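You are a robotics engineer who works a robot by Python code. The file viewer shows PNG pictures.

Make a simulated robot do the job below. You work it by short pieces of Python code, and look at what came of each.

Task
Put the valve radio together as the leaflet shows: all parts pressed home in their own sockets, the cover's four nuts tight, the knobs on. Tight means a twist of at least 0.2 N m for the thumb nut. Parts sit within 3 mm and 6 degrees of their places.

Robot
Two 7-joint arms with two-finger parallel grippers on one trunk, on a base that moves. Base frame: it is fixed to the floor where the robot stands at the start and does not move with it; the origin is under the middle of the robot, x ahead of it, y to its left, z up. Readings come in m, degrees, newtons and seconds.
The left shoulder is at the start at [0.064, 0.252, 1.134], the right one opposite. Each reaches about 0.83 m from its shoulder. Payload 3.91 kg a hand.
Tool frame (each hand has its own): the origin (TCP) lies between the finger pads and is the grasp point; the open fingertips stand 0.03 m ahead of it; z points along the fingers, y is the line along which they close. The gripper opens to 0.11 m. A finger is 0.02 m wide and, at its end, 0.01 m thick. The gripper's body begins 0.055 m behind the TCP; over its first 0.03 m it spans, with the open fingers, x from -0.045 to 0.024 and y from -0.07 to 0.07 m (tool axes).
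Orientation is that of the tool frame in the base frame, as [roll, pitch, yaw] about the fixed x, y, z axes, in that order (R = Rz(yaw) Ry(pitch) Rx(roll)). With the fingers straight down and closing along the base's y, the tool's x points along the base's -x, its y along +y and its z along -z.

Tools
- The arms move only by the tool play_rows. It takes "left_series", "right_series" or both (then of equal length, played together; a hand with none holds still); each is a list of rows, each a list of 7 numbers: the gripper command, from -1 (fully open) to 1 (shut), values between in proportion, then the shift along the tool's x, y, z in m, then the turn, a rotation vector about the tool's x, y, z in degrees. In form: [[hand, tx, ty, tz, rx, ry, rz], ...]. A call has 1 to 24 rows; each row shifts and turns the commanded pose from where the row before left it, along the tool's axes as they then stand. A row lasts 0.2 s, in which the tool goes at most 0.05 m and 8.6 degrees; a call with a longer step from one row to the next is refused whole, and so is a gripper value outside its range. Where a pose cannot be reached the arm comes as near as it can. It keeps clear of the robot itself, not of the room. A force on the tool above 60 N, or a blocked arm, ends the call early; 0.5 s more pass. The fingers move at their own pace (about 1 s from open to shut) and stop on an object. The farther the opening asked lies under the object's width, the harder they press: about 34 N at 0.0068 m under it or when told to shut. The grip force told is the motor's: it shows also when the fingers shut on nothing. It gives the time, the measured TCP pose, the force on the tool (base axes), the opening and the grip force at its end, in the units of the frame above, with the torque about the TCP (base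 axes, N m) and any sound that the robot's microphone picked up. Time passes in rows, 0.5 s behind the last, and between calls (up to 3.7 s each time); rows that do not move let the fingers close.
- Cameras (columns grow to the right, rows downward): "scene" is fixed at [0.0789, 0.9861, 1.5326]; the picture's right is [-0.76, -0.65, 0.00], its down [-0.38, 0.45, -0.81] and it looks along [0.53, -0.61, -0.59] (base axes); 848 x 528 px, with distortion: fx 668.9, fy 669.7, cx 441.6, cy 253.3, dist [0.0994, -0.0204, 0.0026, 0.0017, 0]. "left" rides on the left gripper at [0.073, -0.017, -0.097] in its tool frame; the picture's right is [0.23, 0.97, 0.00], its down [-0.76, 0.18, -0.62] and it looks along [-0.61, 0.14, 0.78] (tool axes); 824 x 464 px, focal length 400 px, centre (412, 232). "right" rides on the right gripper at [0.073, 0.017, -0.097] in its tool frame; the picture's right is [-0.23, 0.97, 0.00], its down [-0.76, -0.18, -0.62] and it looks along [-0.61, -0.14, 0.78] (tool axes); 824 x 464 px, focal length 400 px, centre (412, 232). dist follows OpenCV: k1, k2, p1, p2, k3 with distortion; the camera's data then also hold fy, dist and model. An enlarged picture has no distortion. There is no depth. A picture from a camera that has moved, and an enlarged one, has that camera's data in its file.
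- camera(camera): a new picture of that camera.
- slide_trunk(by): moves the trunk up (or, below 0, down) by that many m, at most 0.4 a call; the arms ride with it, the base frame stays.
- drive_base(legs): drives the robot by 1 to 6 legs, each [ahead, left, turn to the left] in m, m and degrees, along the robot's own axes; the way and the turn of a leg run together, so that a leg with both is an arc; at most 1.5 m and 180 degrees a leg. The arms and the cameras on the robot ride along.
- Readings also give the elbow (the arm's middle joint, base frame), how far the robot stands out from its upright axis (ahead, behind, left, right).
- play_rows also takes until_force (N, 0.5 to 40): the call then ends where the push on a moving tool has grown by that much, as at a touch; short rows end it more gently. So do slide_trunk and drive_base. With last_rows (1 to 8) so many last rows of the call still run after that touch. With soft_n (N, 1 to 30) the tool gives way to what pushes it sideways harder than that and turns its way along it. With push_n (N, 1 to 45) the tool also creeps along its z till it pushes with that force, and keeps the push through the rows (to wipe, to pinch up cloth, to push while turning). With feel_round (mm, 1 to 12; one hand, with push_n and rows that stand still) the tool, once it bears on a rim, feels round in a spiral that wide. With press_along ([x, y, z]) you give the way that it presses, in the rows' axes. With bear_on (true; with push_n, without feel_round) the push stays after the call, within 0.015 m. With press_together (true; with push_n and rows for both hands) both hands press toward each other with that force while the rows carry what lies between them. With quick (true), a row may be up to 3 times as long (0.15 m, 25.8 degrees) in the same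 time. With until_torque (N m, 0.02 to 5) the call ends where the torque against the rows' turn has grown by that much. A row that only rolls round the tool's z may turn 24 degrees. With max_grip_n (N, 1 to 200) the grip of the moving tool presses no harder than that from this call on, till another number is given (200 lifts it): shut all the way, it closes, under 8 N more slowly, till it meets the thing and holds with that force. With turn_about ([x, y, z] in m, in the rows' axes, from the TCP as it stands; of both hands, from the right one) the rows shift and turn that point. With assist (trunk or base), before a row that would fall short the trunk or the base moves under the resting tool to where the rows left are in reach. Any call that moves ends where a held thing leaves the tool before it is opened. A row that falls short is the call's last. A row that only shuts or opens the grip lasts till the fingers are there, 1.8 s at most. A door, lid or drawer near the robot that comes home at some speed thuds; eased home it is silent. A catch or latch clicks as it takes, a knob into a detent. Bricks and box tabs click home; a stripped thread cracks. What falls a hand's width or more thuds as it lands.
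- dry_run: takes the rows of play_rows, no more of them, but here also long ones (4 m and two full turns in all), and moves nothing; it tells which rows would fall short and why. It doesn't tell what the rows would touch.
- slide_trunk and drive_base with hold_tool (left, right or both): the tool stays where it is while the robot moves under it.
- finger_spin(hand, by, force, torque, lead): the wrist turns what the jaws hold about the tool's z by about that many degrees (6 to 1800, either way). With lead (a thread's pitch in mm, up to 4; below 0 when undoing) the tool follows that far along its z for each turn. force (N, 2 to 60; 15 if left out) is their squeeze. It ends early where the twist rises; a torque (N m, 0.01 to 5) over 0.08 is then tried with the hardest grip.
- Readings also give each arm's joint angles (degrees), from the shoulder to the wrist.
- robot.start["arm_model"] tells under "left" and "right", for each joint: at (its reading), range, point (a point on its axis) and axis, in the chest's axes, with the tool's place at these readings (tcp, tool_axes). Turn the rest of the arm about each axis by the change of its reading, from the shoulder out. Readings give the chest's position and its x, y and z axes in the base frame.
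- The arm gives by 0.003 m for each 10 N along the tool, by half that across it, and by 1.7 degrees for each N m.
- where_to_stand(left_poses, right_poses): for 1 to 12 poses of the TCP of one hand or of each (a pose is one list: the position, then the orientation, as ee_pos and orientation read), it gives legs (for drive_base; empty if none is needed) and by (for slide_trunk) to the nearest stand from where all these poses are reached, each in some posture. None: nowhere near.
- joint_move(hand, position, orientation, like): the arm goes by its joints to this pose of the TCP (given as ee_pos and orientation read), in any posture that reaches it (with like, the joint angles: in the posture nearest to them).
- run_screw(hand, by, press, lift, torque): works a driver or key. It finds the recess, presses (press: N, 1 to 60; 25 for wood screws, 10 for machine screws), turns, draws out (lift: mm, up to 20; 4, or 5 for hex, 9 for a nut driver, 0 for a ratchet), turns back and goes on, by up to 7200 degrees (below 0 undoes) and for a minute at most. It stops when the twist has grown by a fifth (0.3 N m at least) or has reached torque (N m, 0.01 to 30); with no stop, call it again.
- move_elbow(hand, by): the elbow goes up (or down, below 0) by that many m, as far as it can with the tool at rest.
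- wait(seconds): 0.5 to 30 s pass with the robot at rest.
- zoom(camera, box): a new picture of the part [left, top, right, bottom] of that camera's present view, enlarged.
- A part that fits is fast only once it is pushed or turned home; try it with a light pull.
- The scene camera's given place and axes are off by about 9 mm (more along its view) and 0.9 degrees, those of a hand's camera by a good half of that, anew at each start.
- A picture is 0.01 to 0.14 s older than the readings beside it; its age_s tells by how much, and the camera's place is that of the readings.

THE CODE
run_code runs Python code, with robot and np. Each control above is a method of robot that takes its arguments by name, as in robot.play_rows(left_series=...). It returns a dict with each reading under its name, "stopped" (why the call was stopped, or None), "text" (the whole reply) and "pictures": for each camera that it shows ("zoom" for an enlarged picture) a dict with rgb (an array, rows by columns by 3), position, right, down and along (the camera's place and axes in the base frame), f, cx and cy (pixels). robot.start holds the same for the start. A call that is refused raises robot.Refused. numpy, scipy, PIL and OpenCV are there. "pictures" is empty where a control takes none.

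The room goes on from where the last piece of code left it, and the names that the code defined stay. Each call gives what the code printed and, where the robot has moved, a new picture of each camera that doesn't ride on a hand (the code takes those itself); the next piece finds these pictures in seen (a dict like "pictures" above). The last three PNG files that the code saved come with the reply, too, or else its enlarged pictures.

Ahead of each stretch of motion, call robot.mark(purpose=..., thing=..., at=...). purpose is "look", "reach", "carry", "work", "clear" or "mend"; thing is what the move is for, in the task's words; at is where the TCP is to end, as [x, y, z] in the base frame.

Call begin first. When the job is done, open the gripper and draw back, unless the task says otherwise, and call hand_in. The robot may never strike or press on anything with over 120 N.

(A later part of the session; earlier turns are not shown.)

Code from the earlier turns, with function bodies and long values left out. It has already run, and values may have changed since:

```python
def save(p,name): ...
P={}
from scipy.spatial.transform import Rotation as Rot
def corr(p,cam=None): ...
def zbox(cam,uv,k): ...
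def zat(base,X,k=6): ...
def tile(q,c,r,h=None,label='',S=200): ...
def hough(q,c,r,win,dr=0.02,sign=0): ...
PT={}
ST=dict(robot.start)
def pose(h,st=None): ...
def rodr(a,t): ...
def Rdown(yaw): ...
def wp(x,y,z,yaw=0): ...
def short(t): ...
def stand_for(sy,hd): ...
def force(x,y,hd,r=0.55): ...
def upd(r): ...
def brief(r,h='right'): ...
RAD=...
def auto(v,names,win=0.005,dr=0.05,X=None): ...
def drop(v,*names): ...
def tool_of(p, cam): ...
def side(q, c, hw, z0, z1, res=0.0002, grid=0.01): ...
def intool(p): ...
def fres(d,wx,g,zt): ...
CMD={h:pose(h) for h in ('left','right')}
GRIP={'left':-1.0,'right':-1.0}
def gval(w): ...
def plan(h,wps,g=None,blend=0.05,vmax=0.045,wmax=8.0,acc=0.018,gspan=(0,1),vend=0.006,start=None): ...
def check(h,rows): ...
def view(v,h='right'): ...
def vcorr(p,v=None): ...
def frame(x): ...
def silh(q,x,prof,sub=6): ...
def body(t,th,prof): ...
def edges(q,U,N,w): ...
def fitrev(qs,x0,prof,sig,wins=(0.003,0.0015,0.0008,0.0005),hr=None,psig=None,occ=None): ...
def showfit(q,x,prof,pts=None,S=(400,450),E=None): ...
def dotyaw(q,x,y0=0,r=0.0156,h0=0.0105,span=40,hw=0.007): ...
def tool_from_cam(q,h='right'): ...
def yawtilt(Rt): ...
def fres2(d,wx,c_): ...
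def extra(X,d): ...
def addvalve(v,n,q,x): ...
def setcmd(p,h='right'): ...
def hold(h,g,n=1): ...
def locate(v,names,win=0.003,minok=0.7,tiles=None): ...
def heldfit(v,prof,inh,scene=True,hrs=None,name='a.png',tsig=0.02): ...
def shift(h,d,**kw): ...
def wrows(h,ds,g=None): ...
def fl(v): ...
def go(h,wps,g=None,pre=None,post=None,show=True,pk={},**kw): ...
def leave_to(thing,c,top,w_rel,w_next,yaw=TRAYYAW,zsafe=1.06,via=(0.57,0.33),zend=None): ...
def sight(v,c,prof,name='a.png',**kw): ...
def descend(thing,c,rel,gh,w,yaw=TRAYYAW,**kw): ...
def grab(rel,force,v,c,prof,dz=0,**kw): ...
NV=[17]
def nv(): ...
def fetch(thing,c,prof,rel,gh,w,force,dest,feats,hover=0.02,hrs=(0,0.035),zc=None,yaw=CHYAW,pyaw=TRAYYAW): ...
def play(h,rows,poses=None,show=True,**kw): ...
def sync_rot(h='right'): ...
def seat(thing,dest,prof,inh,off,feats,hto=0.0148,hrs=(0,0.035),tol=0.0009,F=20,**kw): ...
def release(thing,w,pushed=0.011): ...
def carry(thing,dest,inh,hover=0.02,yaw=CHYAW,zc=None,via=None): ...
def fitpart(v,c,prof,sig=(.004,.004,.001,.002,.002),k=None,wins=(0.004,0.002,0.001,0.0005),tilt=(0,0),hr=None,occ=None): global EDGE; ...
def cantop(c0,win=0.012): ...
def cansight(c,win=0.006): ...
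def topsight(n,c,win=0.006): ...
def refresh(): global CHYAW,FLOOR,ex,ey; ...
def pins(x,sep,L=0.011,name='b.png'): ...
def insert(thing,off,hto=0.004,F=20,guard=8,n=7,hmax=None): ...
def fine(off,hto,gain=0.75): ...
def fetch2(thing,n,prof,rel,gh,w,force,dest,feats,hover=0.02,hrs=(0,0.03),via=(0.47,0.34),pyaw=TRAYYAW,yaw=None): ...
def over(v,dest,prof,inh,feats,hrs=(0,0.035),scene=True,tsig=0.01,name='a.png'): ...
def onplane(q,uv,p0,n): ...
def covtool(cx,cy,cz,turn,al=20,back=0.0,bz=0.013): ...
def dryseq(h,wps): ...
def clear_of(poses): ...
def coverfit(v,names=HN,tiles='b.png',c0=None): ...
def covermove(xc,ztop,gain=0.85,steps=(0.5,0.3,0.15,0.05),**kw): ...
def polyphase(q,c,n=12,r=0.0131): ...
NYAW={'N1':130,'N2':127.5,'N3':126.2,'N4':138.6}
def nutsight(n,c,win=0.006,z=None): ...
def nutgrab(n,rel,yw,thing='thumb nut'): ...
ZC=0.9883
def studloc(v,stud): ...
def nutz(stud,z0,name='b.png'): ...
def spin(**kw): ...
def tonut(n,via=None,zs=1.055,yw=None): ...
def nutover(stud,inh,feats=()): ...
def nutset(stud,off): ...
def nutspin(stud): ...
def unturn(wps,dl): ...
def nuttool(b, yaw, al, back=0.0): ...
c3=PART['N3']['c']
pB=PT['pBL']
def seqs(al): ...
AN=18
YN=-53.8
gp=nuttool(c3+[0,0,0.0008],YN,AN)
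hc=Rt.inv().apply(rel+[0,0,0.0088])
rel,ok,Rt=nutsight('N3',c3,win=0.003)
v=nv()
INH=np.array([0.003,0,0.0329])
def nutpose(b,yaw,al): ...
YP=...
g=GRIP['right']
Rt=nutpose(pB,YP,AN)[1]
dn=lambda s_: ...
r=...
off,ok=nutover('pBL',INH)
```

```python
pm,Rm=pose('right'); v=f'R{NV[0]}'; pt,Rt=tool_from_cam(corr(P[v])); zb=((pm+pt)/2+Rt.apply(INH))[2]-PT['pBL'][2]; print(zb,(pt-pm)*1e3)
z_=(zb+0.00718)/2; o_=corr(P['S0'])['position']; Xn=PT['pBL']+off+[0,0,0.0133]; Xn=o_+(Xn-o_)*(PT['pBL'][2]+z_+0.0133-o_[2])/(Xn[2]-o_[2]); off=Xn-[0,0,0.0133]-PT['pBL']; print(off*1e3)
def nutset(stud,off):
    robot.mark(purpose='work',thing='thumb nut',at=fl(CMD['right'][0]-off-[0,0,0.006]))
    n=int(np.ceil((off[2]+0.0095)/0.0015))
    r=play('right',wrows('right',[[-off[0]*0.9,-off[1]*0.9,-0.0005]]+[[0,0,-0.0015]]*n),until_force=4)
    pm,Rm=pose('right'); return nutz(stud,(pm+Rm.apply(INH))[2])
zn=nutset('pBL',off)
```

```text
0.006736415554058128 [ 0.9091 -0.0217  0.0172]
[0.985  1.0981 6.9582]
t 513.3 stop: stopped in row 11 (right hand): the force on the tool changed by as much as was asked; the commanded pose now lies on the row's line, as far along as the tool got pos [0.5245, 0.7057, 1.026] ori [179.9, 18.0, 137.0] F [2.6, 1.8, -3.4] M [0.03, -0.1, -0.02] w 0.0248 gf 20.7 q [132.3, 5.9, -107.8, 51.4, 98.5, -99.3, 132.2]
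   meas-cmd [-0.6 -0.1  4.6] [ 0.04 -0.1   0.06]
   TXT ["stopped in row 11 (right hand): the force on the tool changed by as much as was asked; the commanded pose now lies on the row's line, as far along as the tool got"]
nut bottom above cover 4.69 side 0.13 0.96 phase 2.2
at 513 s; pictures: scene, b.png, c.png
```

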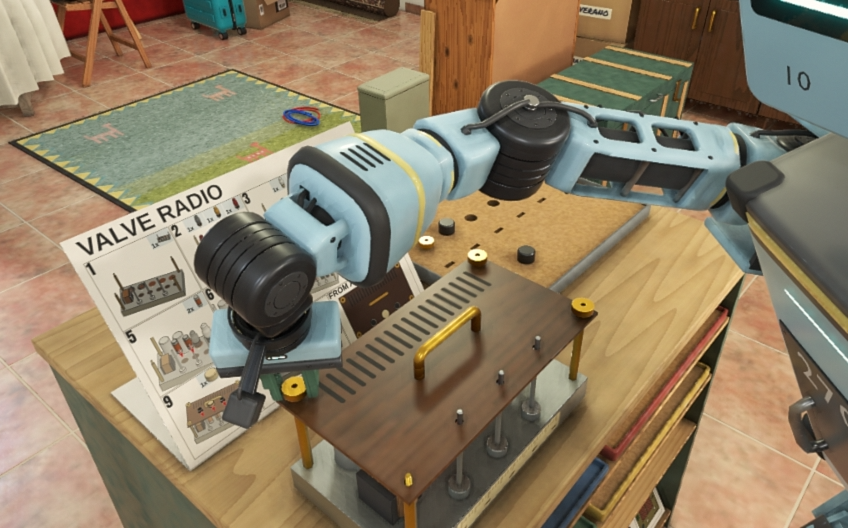

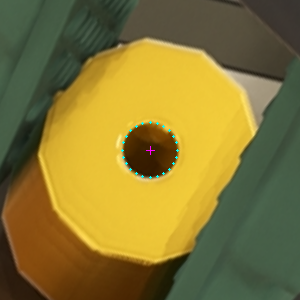

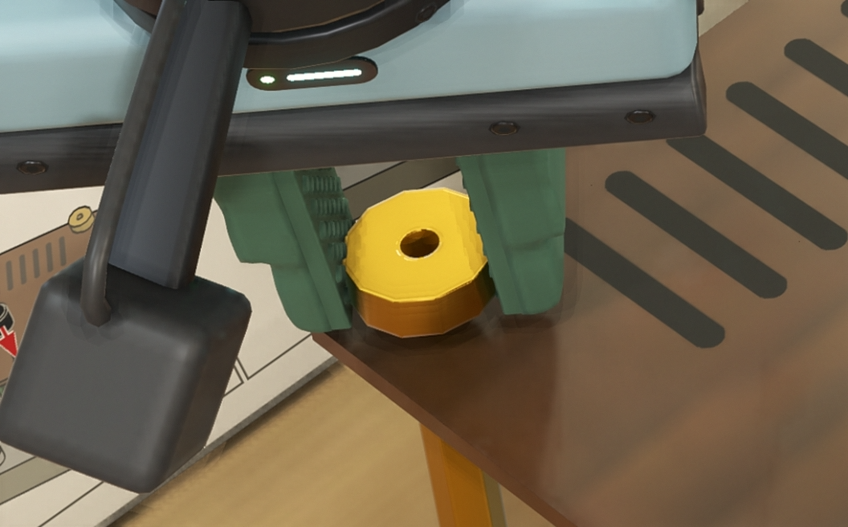

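```python
pm,Rm=pose('right'); setcmd(pm); b=pm+Rm.apply(INH); b=(b+np.r_[PT['pBL'][:2],zn])/2
wps=[nuttool(b+[0,0,-0.0008],YP+(107-YP)*t,AN*max(0,1-1.6*t))+(0.002,) for t in np.linspace(0,1,9)[1:]]
print(wps[-1][0]-b)
r=go('right',wps,pre=hold('right',gval(0.038),1),vmax=0.045,wmax=8.4,acc=0.025,vend=0.015)
rel,ok,Rt=nutsight('N3',np.r_[PT['pBL'][:2],zn],win=0.004); print('in hand',Rt.inv().apply(rel)*1e3)
```

```text
[0.     0.     0.0335]
t 518.6 stop: None pos [0.5294, 0.7007, 1.0284] ori [-179.9, 0.0, -73.1] F [0.6, -0.1, -0.8] M [-0.03, -0.03, 0.01] w 0.0388 gf 0.0 q [125.9, 16.3, -92.4, 57.9, 97.4, -94.8, -17.9]
   meas-cmd [-0.6 -0.5  1.5] [ 0.03 -0.1  -0.1 ]
nut [0.5299 0.702  1.0063] 12.98 0.42 hole 3.39 0.99 [0.38 0.21 0.  ] rel [ -1.2   1.2 -21.5] [ -0.14   0.08 107.03] phase 2.3
in hand [-1.5673  0.7615 34.8335]
at 519 s; pictures: scene, b.png, a.png
```

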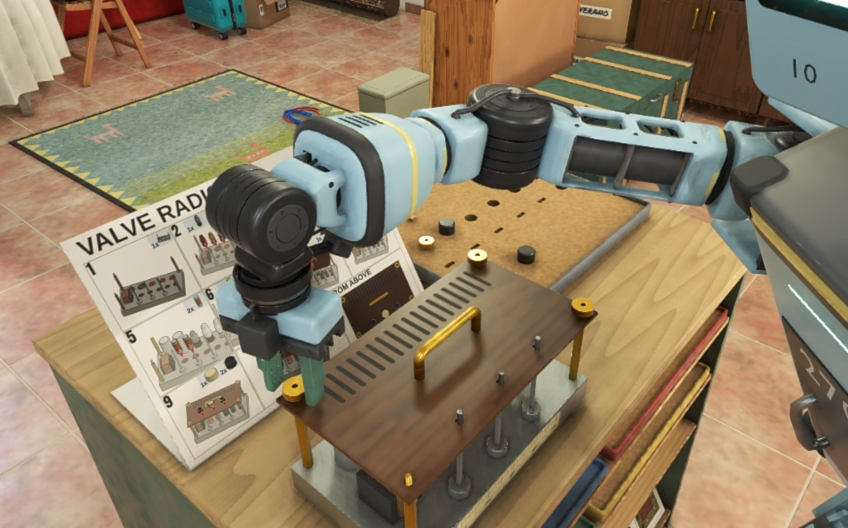

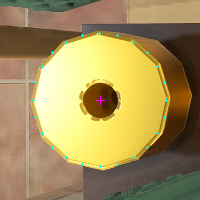

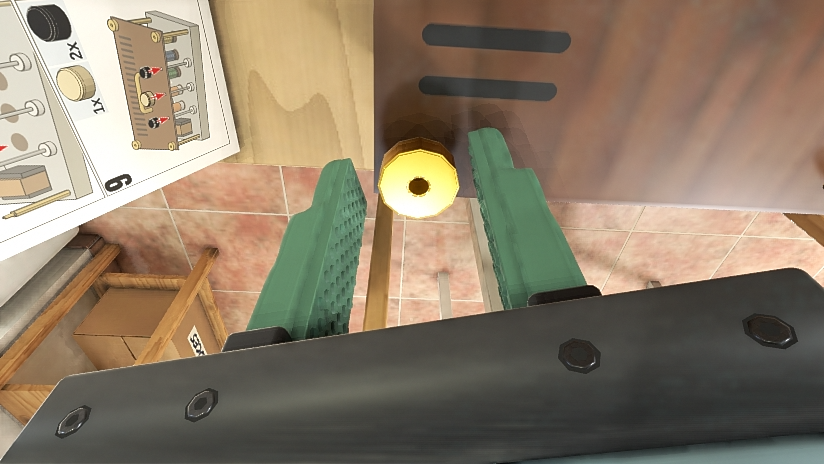

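```python
INH=np.array([0,0,0.0333]); g=GRIP['right']
r=play('right',[[g,-0.0012,0.001,0.0015,0,0,0]]+hold('right',1,1),max_grip_n=25)
def nutspin(stud):
    for i in range(3):
        r=spin(by=1800,force=28,torque=0.3,lead=1.0); zn=nutz(stud,pose('right')[0][2]-0.0333)
        if r['stopped']: break
    return zn
zn=nutspin('pBL')
```

```text
t 519.7 stop: None pos [0.5289, 0.7018, 1.0257] ori [-179.9, 0.0, -73.1] F [0.5, 0.0, 0.3] M [0.03, 0.04, -0.03] w 0.0244 gf 21.9 q [125.8, 16.1, -92.4, 57.9, 97.3, -94.7, -17.6]
   meas-cmd [ 0.2 -0.2  0.3] [ 0.02 -0.07 -0.07]
t 586.4 stop: None pos [0.5286, 0.7023, 1.023] ori [179.8, 0.0, 99.3] F [-0.2, 0.5, 0.0] M [0.0, 0.01, 0.0] w 0.0385 gf 0.1 q [106.7, 9.8, -50.0, 58.1, 58.6, -115.2, 165.5]
['fingers rolled: 848.0', 'strokes: 9']
nut bottom above cover 2.46 side 0.13 0.87 phase -5.4
t 653.2 stop: None pos [0.5301, 0.7015, 1.0232] ori [-179.8, 0.2, 97.5] F [0.5, -0.2, -0.1] M [0.02, -0.03, -0.01] w 0.0387 gf 0.1 q [121.0, 16.0, -86.1, 57.5, 91.3, -97.3, 171.8]
['fingers rolled: 498.0', 'strokes: 9']
nut bottom above cover 1.01 side 0.16 0.97 phase -11.7
t 684.8 stop: the twist at the wrist rose to the torque asked for pos [0.5297, 0.7016, 1.0227] ori [-179.8, -0.2, -110.2] F [-0.2, 0.4, 0.3] M [0.02, 0.02, 0.02] w 0.0386 gf 0.2 q [110.3, 13.1, -62.8, 57.7, 70.5, -108.6, 17.5]
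['fingers rolled: 196.0', 'strokes: 4', 'stopped: the twist at the wrist rose to the torque asked for']
nut bottom above cover 2.5 side 3.22 0.47 phase 12.0
at 685 s; pictures: scene, b.png, c.png
```

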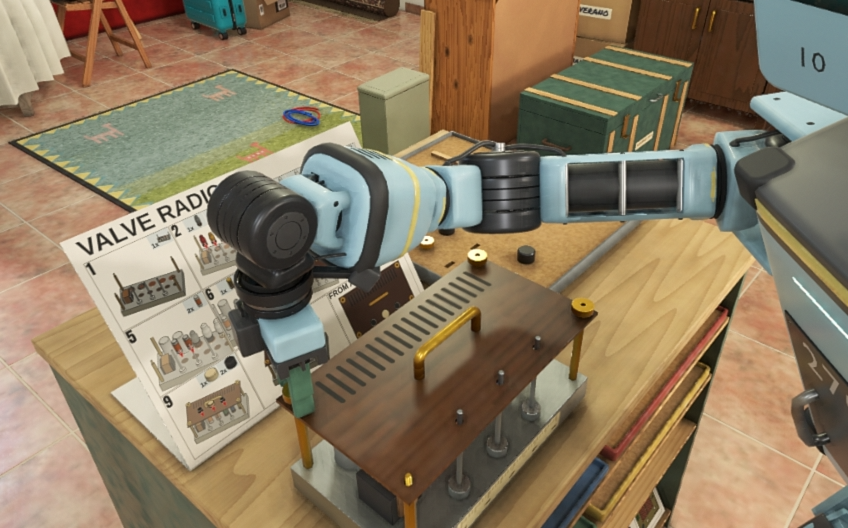

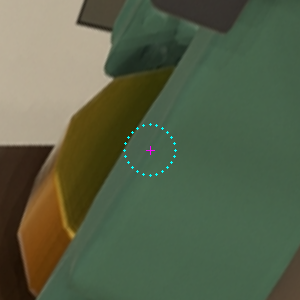

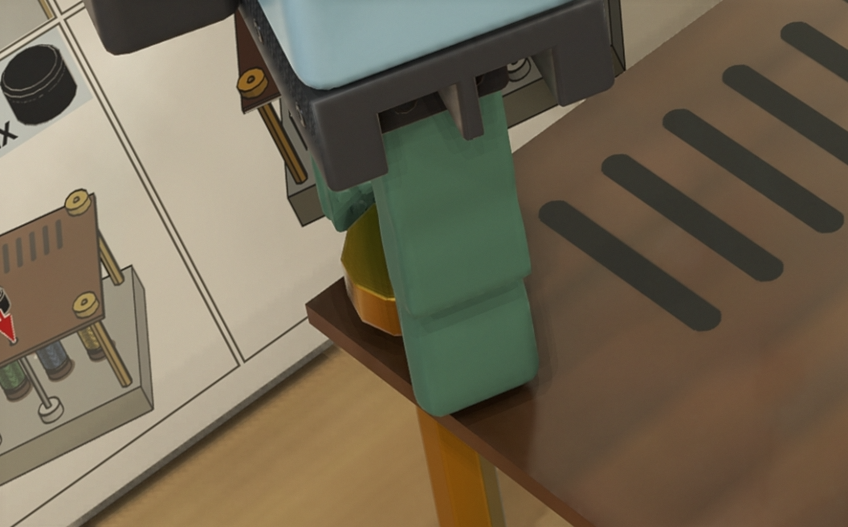

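```python
print(ST['right_elbow'])
rel,ok,Rt=tonut('N2',via=wp(0.60,0.38,1.055,105)+(0.1,),zs=1.062); assert ok>0.6 and np.hypot(*rel[:2])<0.007
for s_ in ('pBL','pBR','pFR'): nutz(s_,ZC+0.0007,name='n.png')
inh=nutgrab('N2',rel,NYAW['N2'])
```

```text
[0.487, 0.4102, 1.1247]
t 688.7 stop: None pos [0.7365, 0.269, 0.9186] ori [-179.9, -0.1, -52.1] F [0.0, -0.2, 0.0] M [-0.02, -0.02, 0.02] w 0.0414 gf 0.1 q [104.9, 80.1, -80.9, 84.9, 88.1, -87.1, -75.9]
   meas-cmd [ 2.3  0.5 -1.4] [-0.02 -0.14  0.4 ]
nut [0.7352 0.2713 0.872 ] 13.24 0.66 hole 3.36 1.0 [-0.01 -0.01  0.  ] rel [ -2.8   0.6 -45.8] [ -0.24  -0.34 128.  ] phase -7.5
nut bottom above cover 0.58 side 0.12 0.89 phase -2.4
nut bottom above cover 0.6 side 0.07 0.86 phase -3.2
nut bottom above cover 0.74 side 0.18 0.98 phase 7.7
t 690.1 stop: None pos [0.7337, 0.2704, 0.8936] ori [-180.0, -0.1, -52.1] F [-1.0, 0.3, 0.1] M [-0.03, 0.0, -0.01] w 0.0365 gf 0.0 q [102.0, 79.9, -81.8, 85.2, 87.8, -83.4, -75.3]
   meas-cmd [-0.5  1.9  1.4] [-0.08 -0.06  0.4 ]
nut [0.7353 0.2689 0.872 ] 13.24 0.59 hole 3.37 1.0 [-0.02 -0.    0.  ] rel [  0.4  -1.  -20.2] [ -0.25   0.01 128.01] phase -7.6
t 691.2 stop: None pos [0.7346, 0.2683, 0.8944] ori [-180.0, -0.1, -52.1] F [0.0, -0.2, 1.0] M [0.01, -0.03, 0.01] w 0.0245 gf 22.5 q [102.1, 80.0, -81.7, 85.1, 87.8, -83.6, -75.5]
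   meas-cmd [-0.   0.8  2.2] [-0.06 -0.05  0.3 ]
nut [0.7347 0.2694 0.872 ] 13.18 0.52 hole 3.37 1.0 [-0.06 -0.04  0.  ] rel [  0.3   0.2 -21.2] [ -0.26   0.01 128.  ] phase -7.3
in hand [-0.1  -0.29 34.45]
at 691 s; pictures: scene, c.png, b.png, a.png
```

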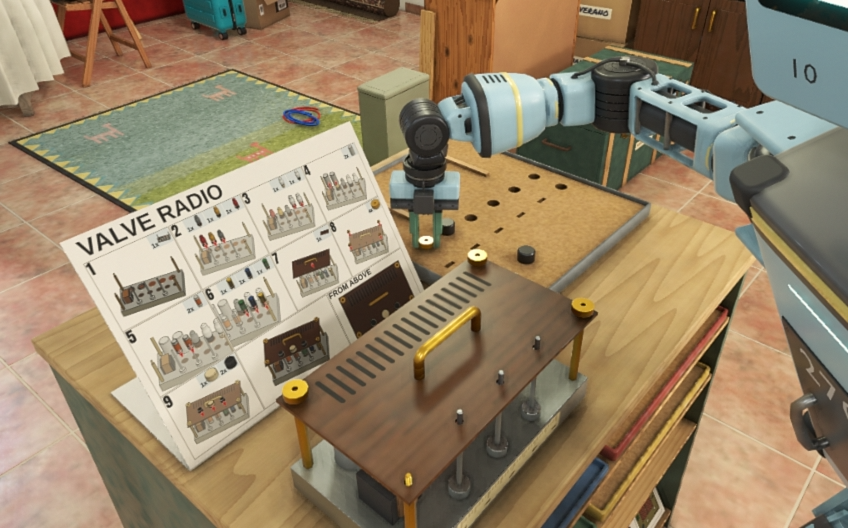

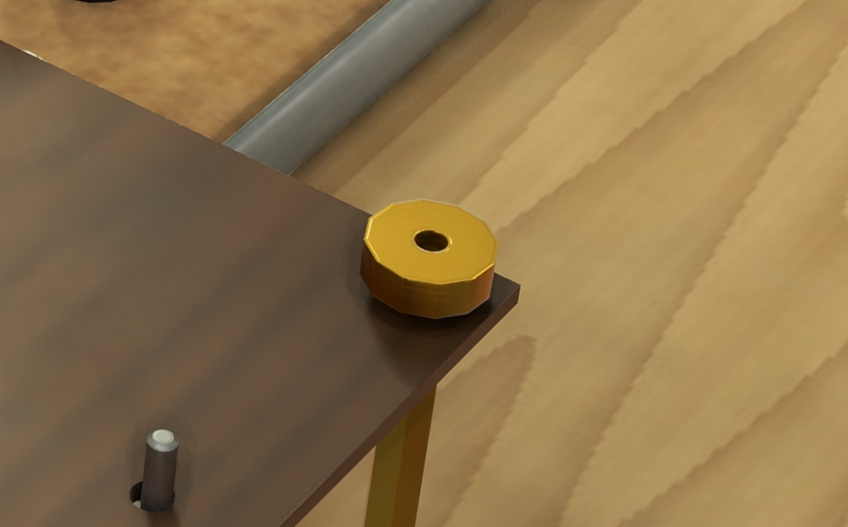

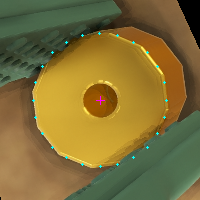

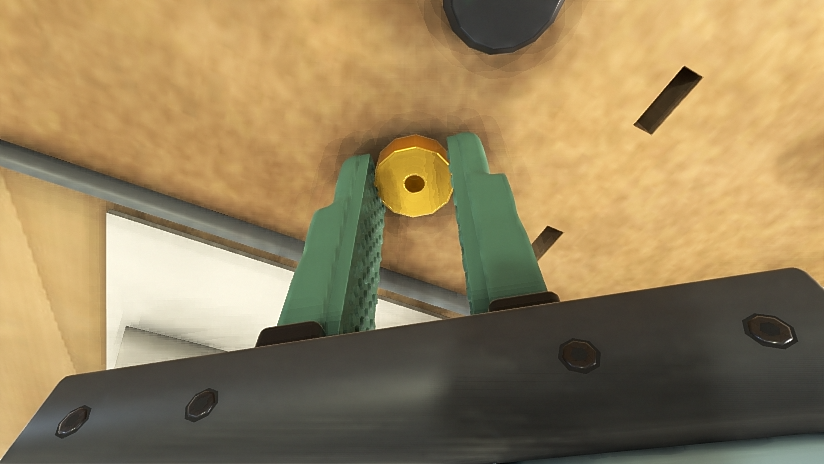

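```python
import inspect
INH=np.array([0,0,0.0342])
r=carry('thumb nut',PT['pFL'],INH,hover=0.005,yaw=136,zc=1.085,via=(0.60,0.36))
off,ok=nutover('pFL',INH)
```

```text
t 696.1 stop: None pos [0.3682, 0.7032, 1.042] ori [179.8, 0.0, -44.1] F [-0.7, 0.0, -0.4] M [0.04, 0.06, -0.02] w 0.0244 gf 22.8 q [123.6, 11.2, -84.7, 79.5, 96.1, -97.9, -19.6]
   meas-cmd [-2.1  2.1  3.4] [-0.14  0.14 -0.1 ]
nut off [-1.49  3.34  7.32] tri [-1.51  3.3   7.3 ] gap [0.05 0.05] z by radius 0.05 0.99 0.93 in hand [-0.29 -0.44 34.68] [ -0.12   0.32 136.03]
at 696 s; pictures: scene, b.png, a.png, c.png
```

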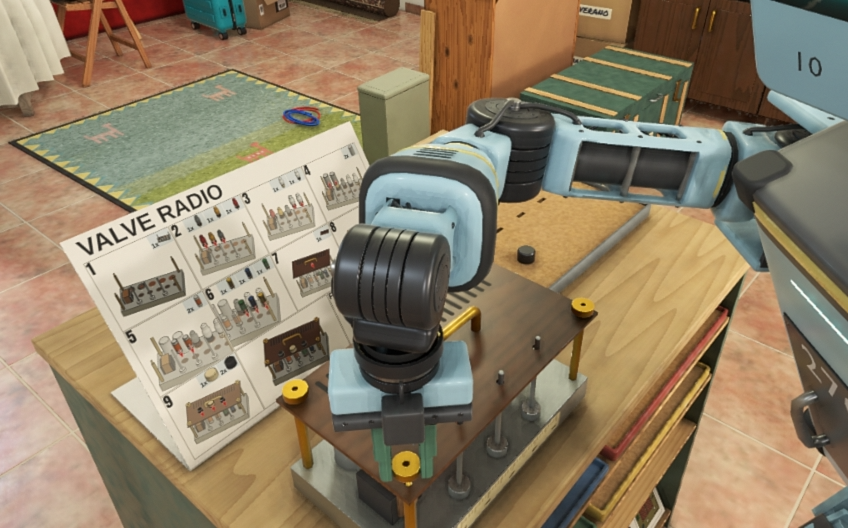

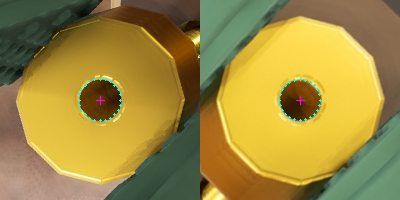

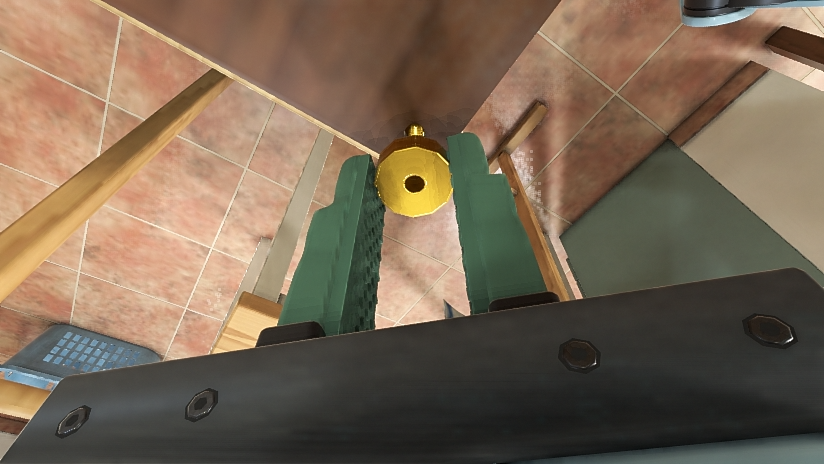

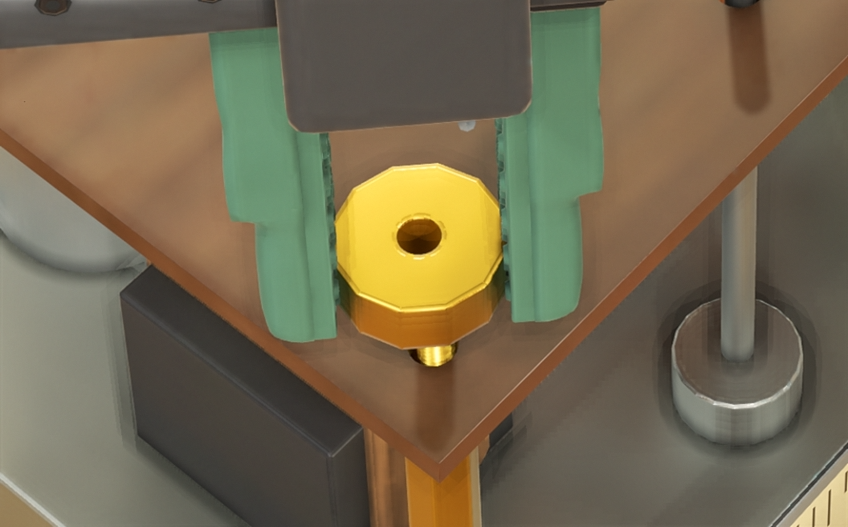

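```python
r=fine(off,0.0035,gain=0.8)
off,ok=nutover('pFL',INH)
print([l for l in r['text'].split('\n') if 'elbow' in l])
```

```text
t 696.8 stop: None pos [0.371, 0.6999, 1.0388] ori [179.8, 0.1, -44.1] F [0.5, 0.1, -0.8] M [-0.01, 0.01, -0.03] w 0.0244 gf 22.3 q [123.3, 12.1, -84.8, 80.7, 95.9, -97.7, -19.2]
   meas-cmd [ 1.1 -1.5  1.2] [-0.04  0.18 -0.07]
nut off [-0.27 -0.54  4.63] tri [-0.06 -0.54  4.46] gap [0.15 0.15] z by radius 0.43 1.0 0.91 in hand [-0.49 -0.28 35.07] [  0.05   0.21 136.04]
['left_elbow: [-0.3421, 0.7598, 1.2958]', 'right_elbow: [0.4828, 0.4153, 1.1818]']
at 697 s; pictures: scene, b.png, a.png, c.png
```

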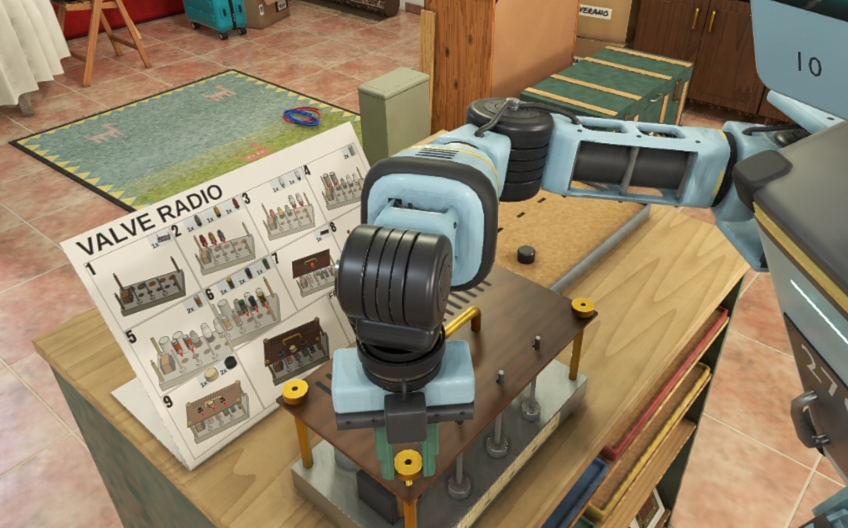

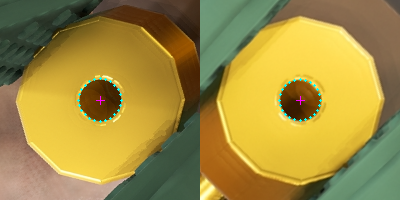

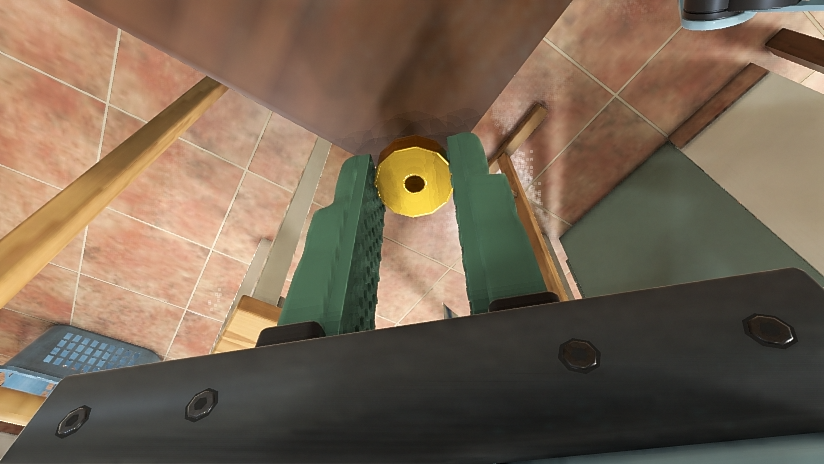

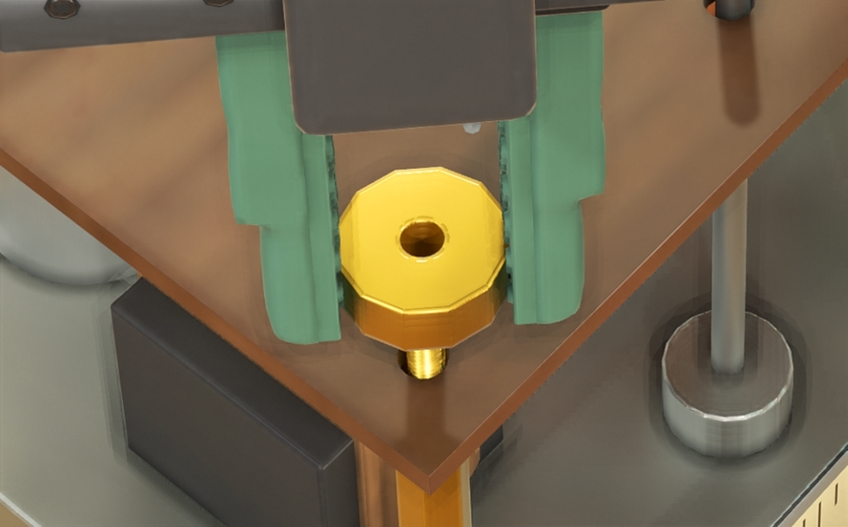

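```python
zn=nutset('pFL',off)
```

```text
t 698.9 stop: stopped in row 8 (right hand): the force on the tool changed by as much as was asked; the commanded pose now lies on the row's line, as far along as the tool got pos [0.3693, 0.7008, 1.0293] ori [179.6, 0.3, -43.9] F [-1.0, 0.2, -0.5] M [0.03, 0.02, -0.03] w 0.0244 gf 22.3 q [122.3, 12.1, -85.0, 80.9, 95.2, -96.9, -19.3]
   meas-cmd [-1.4  0.2  5.8] [-0.03  0.41  0.14]
   TXT ["stopped in row 8 (right hand): the force on the tool changed by as much as was asked; the commanded pose now lies on the row's line, as far along as the tool got"]
nut bottom above cover 4.77 side 0.0 0.99 phase 0.6
at 699 s; pictures: scene, b.png, c.png
```

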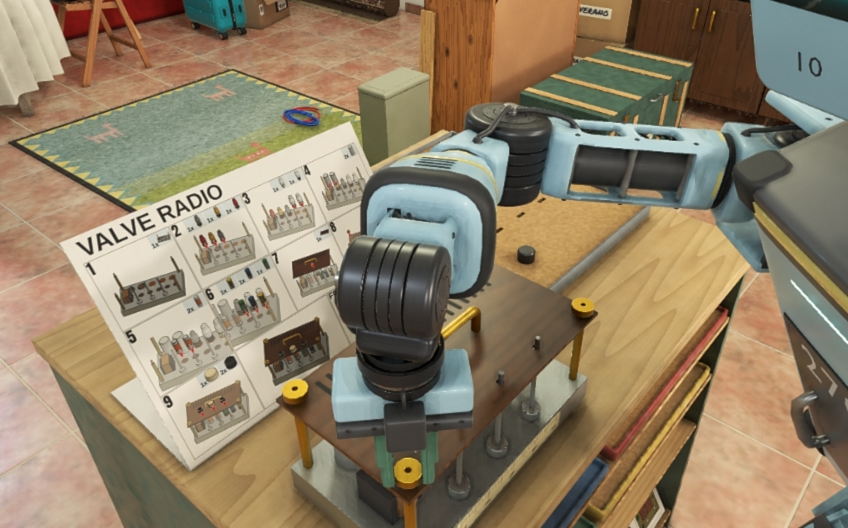

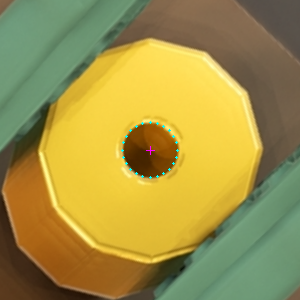

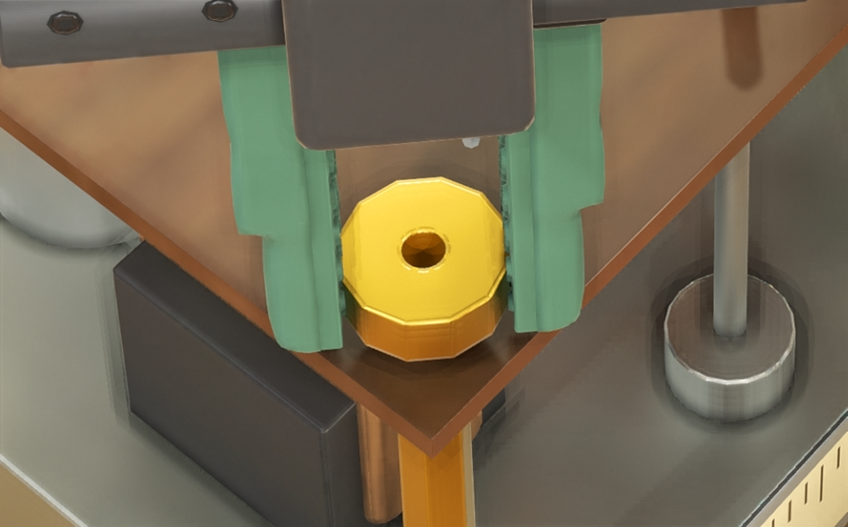

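```python
robot.mark(purpose='work',thing='thumb nut',at=fl(pose('right')[0]-[0,0,0.004]))
r=spin(by=1800,force=28,torque=0.3,lead=1.0); zn=nutz('pFL',pose('right')[0][2]-0.0333)
print([l for l in r['text'].split('\n') if 'elbow' in l])
```

```text
t 766.0 stop: None pos [0.369, 0.7014, 1.0262] ori [180.0, 0.6, 145.5] F [0.5, 0.2, 0.2] M [0.03, 0.0, 0.0] w 0.0382 gf 0.0 q [106.1, 6.9, -61.4, 81.1, 73.9, -115.3, 149.7]
['fingers rolled: 1250.0', 'strokes: 8']
nut bottom above cover 1.8 side 0.21 0.62 phase 9.9
['left_elbow: [-0.3445, 0.7566, 1.2944]', 'right_elbow: [0.4636, 0.4338, 1.0909]']
at 766 s; pictures: scene, b.png, c.png
```

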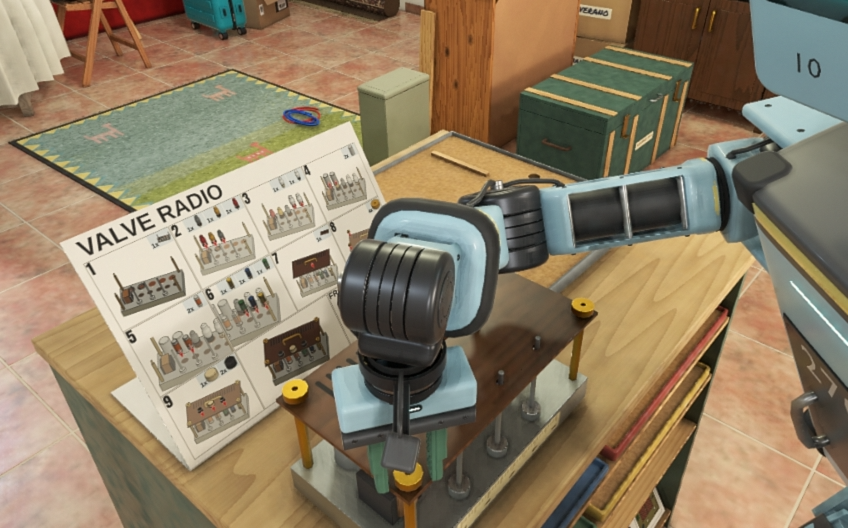

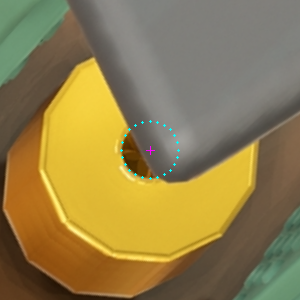

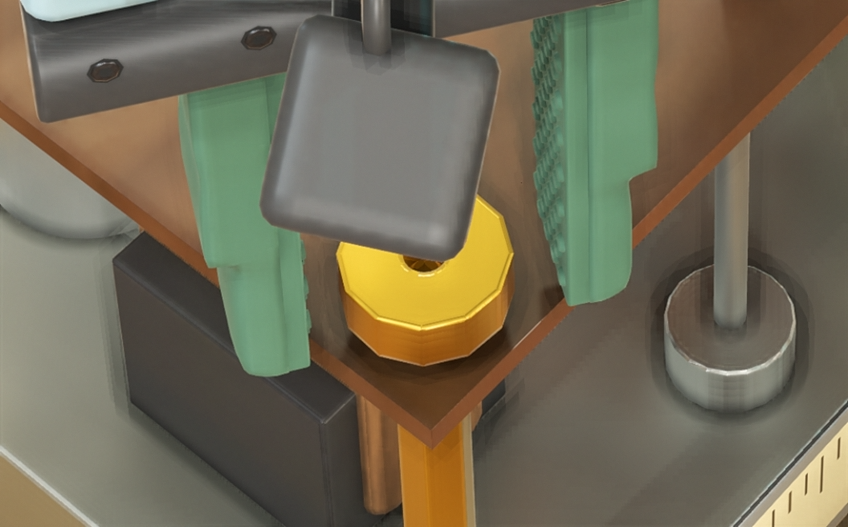

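```python
robot.mark(purpose='work',thing='thumb nut',at=fl(pose('right')[0]-[0,0,0.001]))
r=upd(robot.move_elbow(hand='right',by=0.09)); brief(r); print([l for l in r['text'].split('\n') if 'elbow' in l])
print(pose('right')[0])
```

```text
t 767.4 stop: None pos [0.3685, 0.7017, 1.026] ori [180.0, 0.6, 145.5] F [-0.6, 0.6, -0.4] M [0.01, 0.02, -0.01] w 0.0382 gf 0.0 q [122.2, 11.7, -85.4, 81.0, 94.5, -97.1, 151.6]
['left_elbow: [-0.342, 0.7607, 1.2973]', 'right_elbow: [0.4827, 0.416, 1.18]']
[0.3685 0.7017 1.026 ]
at 767 s; pictures: scene
```

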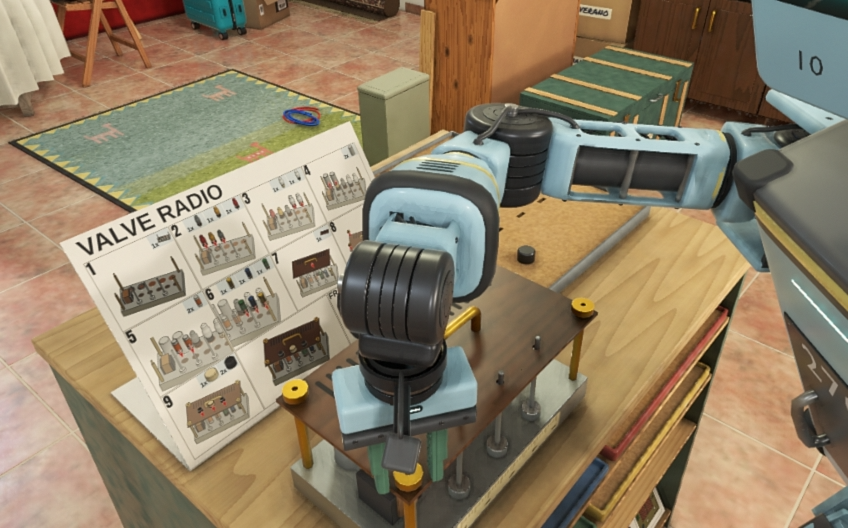

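```python
robot.mark(purpose='work',thing='thumb nut',at=fl(pose('right')[0]-[0,0,0.001]))
r=spin(by=720,force=28,torque=0.3,lead=1.0); zn=nutz('pFL',pose('right')[0][2]-0.036)
print([l for l in r['text'].split('\n') if 'elbow' in l])
```

```text
t 809.4 stop: the twist at the wrist rose to the torque asked for pos [0.3695, 0.7014, 1.0256] ori [-179.7, -0.2, -88.4] F [0.6, -0.4, -0.4] M [0.02, -0.01, 0.05] w 0.0384 gf 0.1 q [106.2, 7.4, -62.3, 81.1, 74.7, -114.2, 23.7]
['fingers rolled: 389.0', 'strokes: 5', 'stopped: the twist at the wrist rose to the torque asked for']
nut bottom above cover 0.46 side 0.15 0.97 phase -12.1
['left_elbow: [-0.3413, 0.7626, 1.2948]', 'right_elbow: [0.4661, 0.4323, 1.0965]']
at 809 s; pictures: scene, b.png, c.png
```

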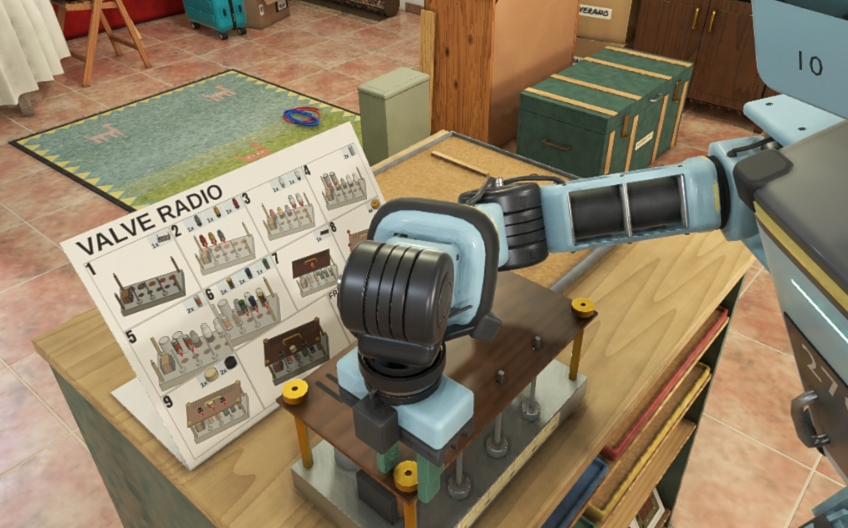

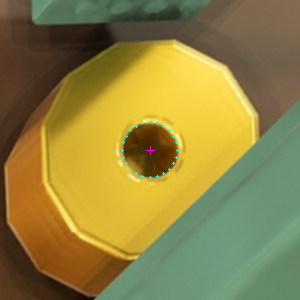

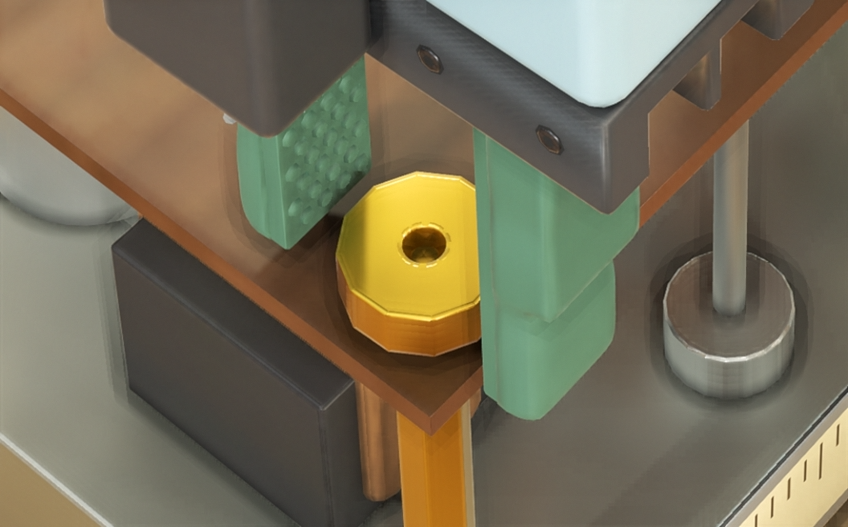

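```python
q=zbox('scene',(215,400),5); save(q,'a.png')
q=zat(P['S0'],PT['sh3']+[0,0.03,-0.01],6); save(q,'b.png')
print({k:PT[k] for k in ['KB1','KB2','KC','sh1','sh2','sh3']}, {k:RAD.get(k) for k in ['KB1','KB2','KC']})
print(list(P.keys()))
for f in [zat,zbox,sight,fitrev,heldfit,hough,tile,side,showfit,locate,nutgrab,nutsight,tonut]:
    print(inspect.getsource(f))
```

```text
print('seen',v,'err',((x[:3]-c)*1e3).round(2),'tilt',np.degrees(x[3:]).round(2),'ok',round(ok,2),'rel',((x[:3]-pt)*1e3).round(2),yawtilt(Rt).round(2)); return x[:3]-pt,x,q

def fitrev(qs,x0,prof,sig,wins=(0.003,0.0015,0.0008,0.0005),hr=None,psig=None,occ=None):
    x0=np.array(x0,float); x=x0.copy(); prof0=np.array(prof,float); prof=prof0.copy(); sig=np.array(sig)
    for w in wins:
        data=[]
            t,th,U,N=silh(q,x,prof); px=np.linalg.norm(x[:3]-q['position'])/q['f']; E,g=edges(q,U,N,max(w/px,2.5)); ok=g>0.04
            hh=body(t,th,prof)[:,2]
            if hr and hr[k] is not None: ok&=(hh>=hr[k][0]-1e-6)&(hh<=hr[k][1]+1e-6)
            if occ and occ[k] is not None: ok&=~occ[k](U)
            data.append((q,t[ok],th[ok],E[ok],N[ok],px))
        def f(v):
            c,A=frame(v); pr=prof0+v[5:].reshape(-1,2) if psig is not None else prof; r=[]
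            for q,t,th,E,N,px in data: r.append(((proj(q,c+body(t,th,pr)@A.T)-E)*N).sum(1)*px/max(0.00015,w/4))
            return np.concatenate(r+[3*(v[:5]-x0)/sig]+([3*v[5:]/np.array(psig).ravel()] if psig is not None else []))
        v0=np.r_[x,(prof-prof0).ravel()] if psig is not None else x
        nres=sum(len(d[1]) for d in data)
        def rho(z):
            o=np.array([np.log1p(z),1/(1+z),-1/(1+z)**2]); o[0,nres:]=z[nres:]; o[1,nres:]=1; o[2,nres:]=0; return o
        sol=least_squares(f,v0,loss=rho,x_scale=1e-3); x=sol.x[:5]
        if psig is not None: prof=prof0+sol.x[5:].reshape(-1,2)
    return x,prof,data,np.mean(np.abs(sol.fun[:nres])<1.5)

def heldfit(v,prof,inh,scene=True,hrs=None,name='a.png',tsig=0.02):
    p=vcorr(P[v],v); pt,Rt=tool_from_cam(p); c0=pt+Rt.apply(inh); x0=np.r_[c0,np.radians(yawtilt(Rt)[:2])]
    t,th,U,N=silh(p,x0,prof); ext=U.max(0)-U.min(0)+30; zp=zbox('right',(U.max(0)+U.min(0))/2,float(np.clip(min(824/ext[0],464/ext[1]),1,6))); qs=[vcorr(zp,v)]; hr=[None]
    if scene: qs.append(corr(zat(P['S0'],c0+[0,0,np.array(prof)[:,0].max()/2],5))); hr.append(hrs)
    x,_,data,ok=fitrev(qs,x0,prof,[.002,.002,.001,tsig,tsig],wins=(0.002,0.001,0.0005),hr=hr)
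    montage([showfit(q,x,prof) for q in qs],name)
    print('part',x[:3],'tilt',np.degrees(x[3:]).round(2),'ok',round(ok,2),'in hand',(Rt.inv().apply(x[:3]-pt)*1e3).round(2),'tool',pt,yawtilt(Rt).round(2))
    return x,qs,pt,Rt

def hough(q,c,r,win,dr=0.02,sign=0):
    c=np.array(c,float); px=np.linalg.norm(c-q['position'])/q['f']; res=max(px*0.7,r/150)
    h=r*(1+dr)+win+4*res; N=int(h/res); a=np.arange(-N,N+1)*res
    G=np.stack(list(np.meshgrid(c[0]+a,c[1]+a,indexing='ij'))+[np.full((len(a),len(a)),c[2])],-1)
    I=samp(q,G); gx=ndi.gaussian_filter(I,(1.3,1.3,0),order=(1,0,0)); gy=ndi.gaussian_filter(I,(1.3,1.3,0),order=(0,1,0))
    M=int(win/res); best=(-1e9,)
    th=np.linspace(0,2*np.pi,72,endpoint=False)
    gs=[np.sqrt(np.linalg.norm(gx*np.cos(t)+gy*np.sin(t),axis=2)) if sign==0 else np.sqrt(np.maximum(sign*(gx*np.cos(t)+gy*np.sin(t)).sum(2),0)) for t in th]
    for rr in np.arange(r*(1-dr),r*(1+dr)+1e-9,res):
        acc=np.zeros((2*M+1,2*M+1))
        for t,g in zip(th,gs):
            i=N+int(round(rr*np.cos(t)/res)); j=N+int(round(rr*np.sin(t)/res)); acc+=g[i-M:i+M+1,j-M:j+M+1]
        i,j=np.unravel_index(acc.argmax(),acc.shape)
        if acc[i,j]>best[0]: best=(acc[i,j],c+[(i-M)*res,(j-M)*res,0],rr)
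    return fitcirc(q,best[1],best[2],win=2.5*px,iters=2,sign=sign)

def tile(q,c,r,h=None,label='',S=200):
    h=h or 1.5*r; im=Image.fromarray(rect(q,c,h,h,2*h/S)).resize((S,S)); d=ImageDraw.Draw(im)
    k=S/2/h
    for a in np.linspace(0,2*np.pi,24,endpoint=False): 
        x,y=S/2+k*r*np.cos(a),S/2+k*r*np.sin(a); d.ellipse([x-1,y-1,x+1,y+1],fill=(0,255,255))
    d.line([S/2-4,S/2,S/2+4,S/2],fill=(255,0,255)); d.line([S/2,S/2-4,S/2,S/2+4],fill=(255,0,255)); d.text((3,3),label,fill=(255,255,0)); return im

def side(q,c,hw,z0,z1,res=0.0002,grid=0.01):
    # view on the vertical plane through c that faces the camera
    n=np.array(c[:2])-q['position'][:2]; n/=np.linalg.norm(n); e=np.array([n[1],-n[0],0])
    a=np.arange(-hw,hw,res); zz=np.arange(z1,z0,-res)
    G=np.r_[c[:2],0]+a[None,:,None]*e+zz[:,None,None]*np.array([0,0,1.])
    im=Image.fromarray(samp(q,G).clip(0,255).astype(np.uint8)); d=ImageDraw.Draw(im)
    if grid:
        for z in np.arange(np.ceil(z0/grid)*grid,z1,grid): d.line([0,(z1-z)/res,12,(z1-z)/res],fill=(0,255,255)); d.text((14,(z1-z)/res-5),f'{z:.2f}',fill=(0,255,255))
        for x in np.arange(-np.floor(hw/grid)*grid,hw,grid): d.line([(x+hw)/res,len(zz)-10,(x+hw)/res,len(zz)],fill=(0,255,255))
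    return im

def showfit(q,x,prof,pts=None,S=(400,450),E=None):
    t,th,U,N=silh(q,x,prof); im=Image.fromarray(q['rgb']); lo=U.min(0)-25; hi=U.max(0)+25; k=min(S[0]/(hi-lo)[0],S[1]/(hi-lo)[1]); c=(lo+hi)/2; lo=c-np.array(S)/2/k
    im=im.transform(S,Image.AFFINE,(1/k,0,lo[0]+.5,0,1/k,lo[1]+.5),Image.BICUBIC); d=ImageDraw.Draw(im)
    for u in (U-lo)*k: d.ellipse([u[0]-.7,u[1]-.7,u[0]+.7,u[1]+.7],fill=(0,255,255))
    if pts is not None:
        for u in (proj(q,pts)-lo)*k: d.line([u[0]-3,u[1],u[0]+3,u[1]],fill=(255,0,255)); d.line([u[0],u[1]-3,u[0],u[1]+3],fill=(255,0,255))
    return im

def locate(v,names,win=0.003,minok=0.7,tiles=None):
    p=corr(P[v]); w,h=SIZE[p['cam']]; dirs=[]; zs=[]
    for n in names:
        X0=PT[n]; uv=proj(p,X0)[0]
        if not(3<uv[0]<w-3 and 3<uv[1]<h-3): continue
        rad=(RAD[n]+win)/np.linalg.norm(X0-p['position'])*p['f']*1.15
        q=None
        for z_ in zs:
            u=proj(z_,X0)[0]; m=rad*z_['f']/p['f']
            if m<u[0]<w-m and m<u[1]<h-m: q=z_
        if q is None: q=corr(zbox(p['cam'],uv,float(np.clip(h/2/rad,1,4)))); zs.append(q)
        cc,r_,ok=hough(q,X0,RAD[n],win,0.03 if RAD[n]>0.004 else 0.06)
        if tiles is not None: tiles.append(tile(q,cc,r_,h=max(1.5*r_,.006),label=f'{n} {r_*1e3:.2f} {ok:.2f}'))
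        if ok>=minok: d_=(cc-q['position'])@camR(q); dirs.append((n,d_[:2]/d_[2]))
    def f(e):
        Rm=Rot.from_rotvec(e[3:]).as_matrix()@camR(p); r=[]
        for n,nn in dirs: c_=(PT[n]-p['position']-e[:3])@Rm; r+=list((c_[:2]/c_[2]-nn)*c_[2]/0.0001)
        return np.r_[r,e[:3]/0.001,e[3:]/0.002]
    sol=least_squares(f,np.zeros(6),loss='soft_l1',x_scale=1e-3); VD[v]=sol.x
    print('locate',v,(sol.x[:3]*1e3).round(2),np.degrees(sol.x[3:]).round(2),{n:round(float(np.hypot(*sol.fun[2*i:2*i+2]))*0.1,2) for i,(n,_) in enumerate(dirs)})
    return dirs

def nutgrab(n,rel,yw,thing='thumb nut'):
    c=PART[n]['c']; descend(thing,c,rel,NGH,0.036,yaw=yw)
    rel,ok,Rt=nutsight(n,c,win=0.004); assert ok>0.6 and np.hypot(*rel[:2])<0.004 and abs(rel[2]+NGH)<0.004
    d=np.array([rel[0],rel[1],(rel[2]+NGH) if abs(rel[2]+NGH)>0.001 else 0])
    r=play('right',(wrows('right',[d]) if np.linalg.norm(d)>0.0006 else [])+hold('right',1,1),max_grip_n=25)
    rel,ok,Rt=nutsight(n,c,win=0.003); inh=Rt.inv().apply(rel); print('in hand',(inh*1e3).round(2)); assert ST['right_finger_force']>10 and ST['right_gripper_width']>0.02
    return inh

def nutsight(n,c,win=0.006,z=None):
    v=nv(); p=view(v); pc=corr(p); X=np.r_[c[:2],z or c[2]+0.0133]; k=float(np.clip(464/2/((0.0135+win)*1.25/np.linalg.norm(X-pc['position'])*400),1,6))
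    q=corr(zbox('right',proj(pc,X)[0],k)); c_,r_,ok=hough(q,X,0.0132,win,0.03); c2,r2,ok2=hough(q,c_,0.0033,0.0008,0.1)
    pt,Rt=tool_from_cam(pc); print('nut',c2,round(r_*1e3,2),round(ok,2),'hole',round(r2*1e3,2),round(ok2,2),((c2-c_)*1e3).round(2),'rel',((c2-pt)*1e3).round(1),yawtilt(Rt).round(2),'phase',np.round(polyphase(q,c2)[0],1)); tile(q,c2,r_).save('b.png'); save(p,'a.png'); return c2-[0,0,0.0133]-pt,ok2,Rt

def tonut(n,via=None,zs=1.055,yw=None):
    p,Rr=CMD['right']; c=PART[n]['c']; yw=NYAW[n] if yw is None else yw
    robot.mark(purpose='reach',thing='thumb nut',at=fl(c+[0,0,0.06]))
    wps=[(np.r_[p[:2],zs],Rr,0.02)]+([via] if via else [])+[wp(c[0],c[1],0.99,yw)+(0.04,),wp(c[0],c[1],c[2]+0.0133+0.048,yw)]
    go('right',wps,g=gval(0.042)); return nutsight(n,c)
at 809 s; pictures: a.png, b.png
```

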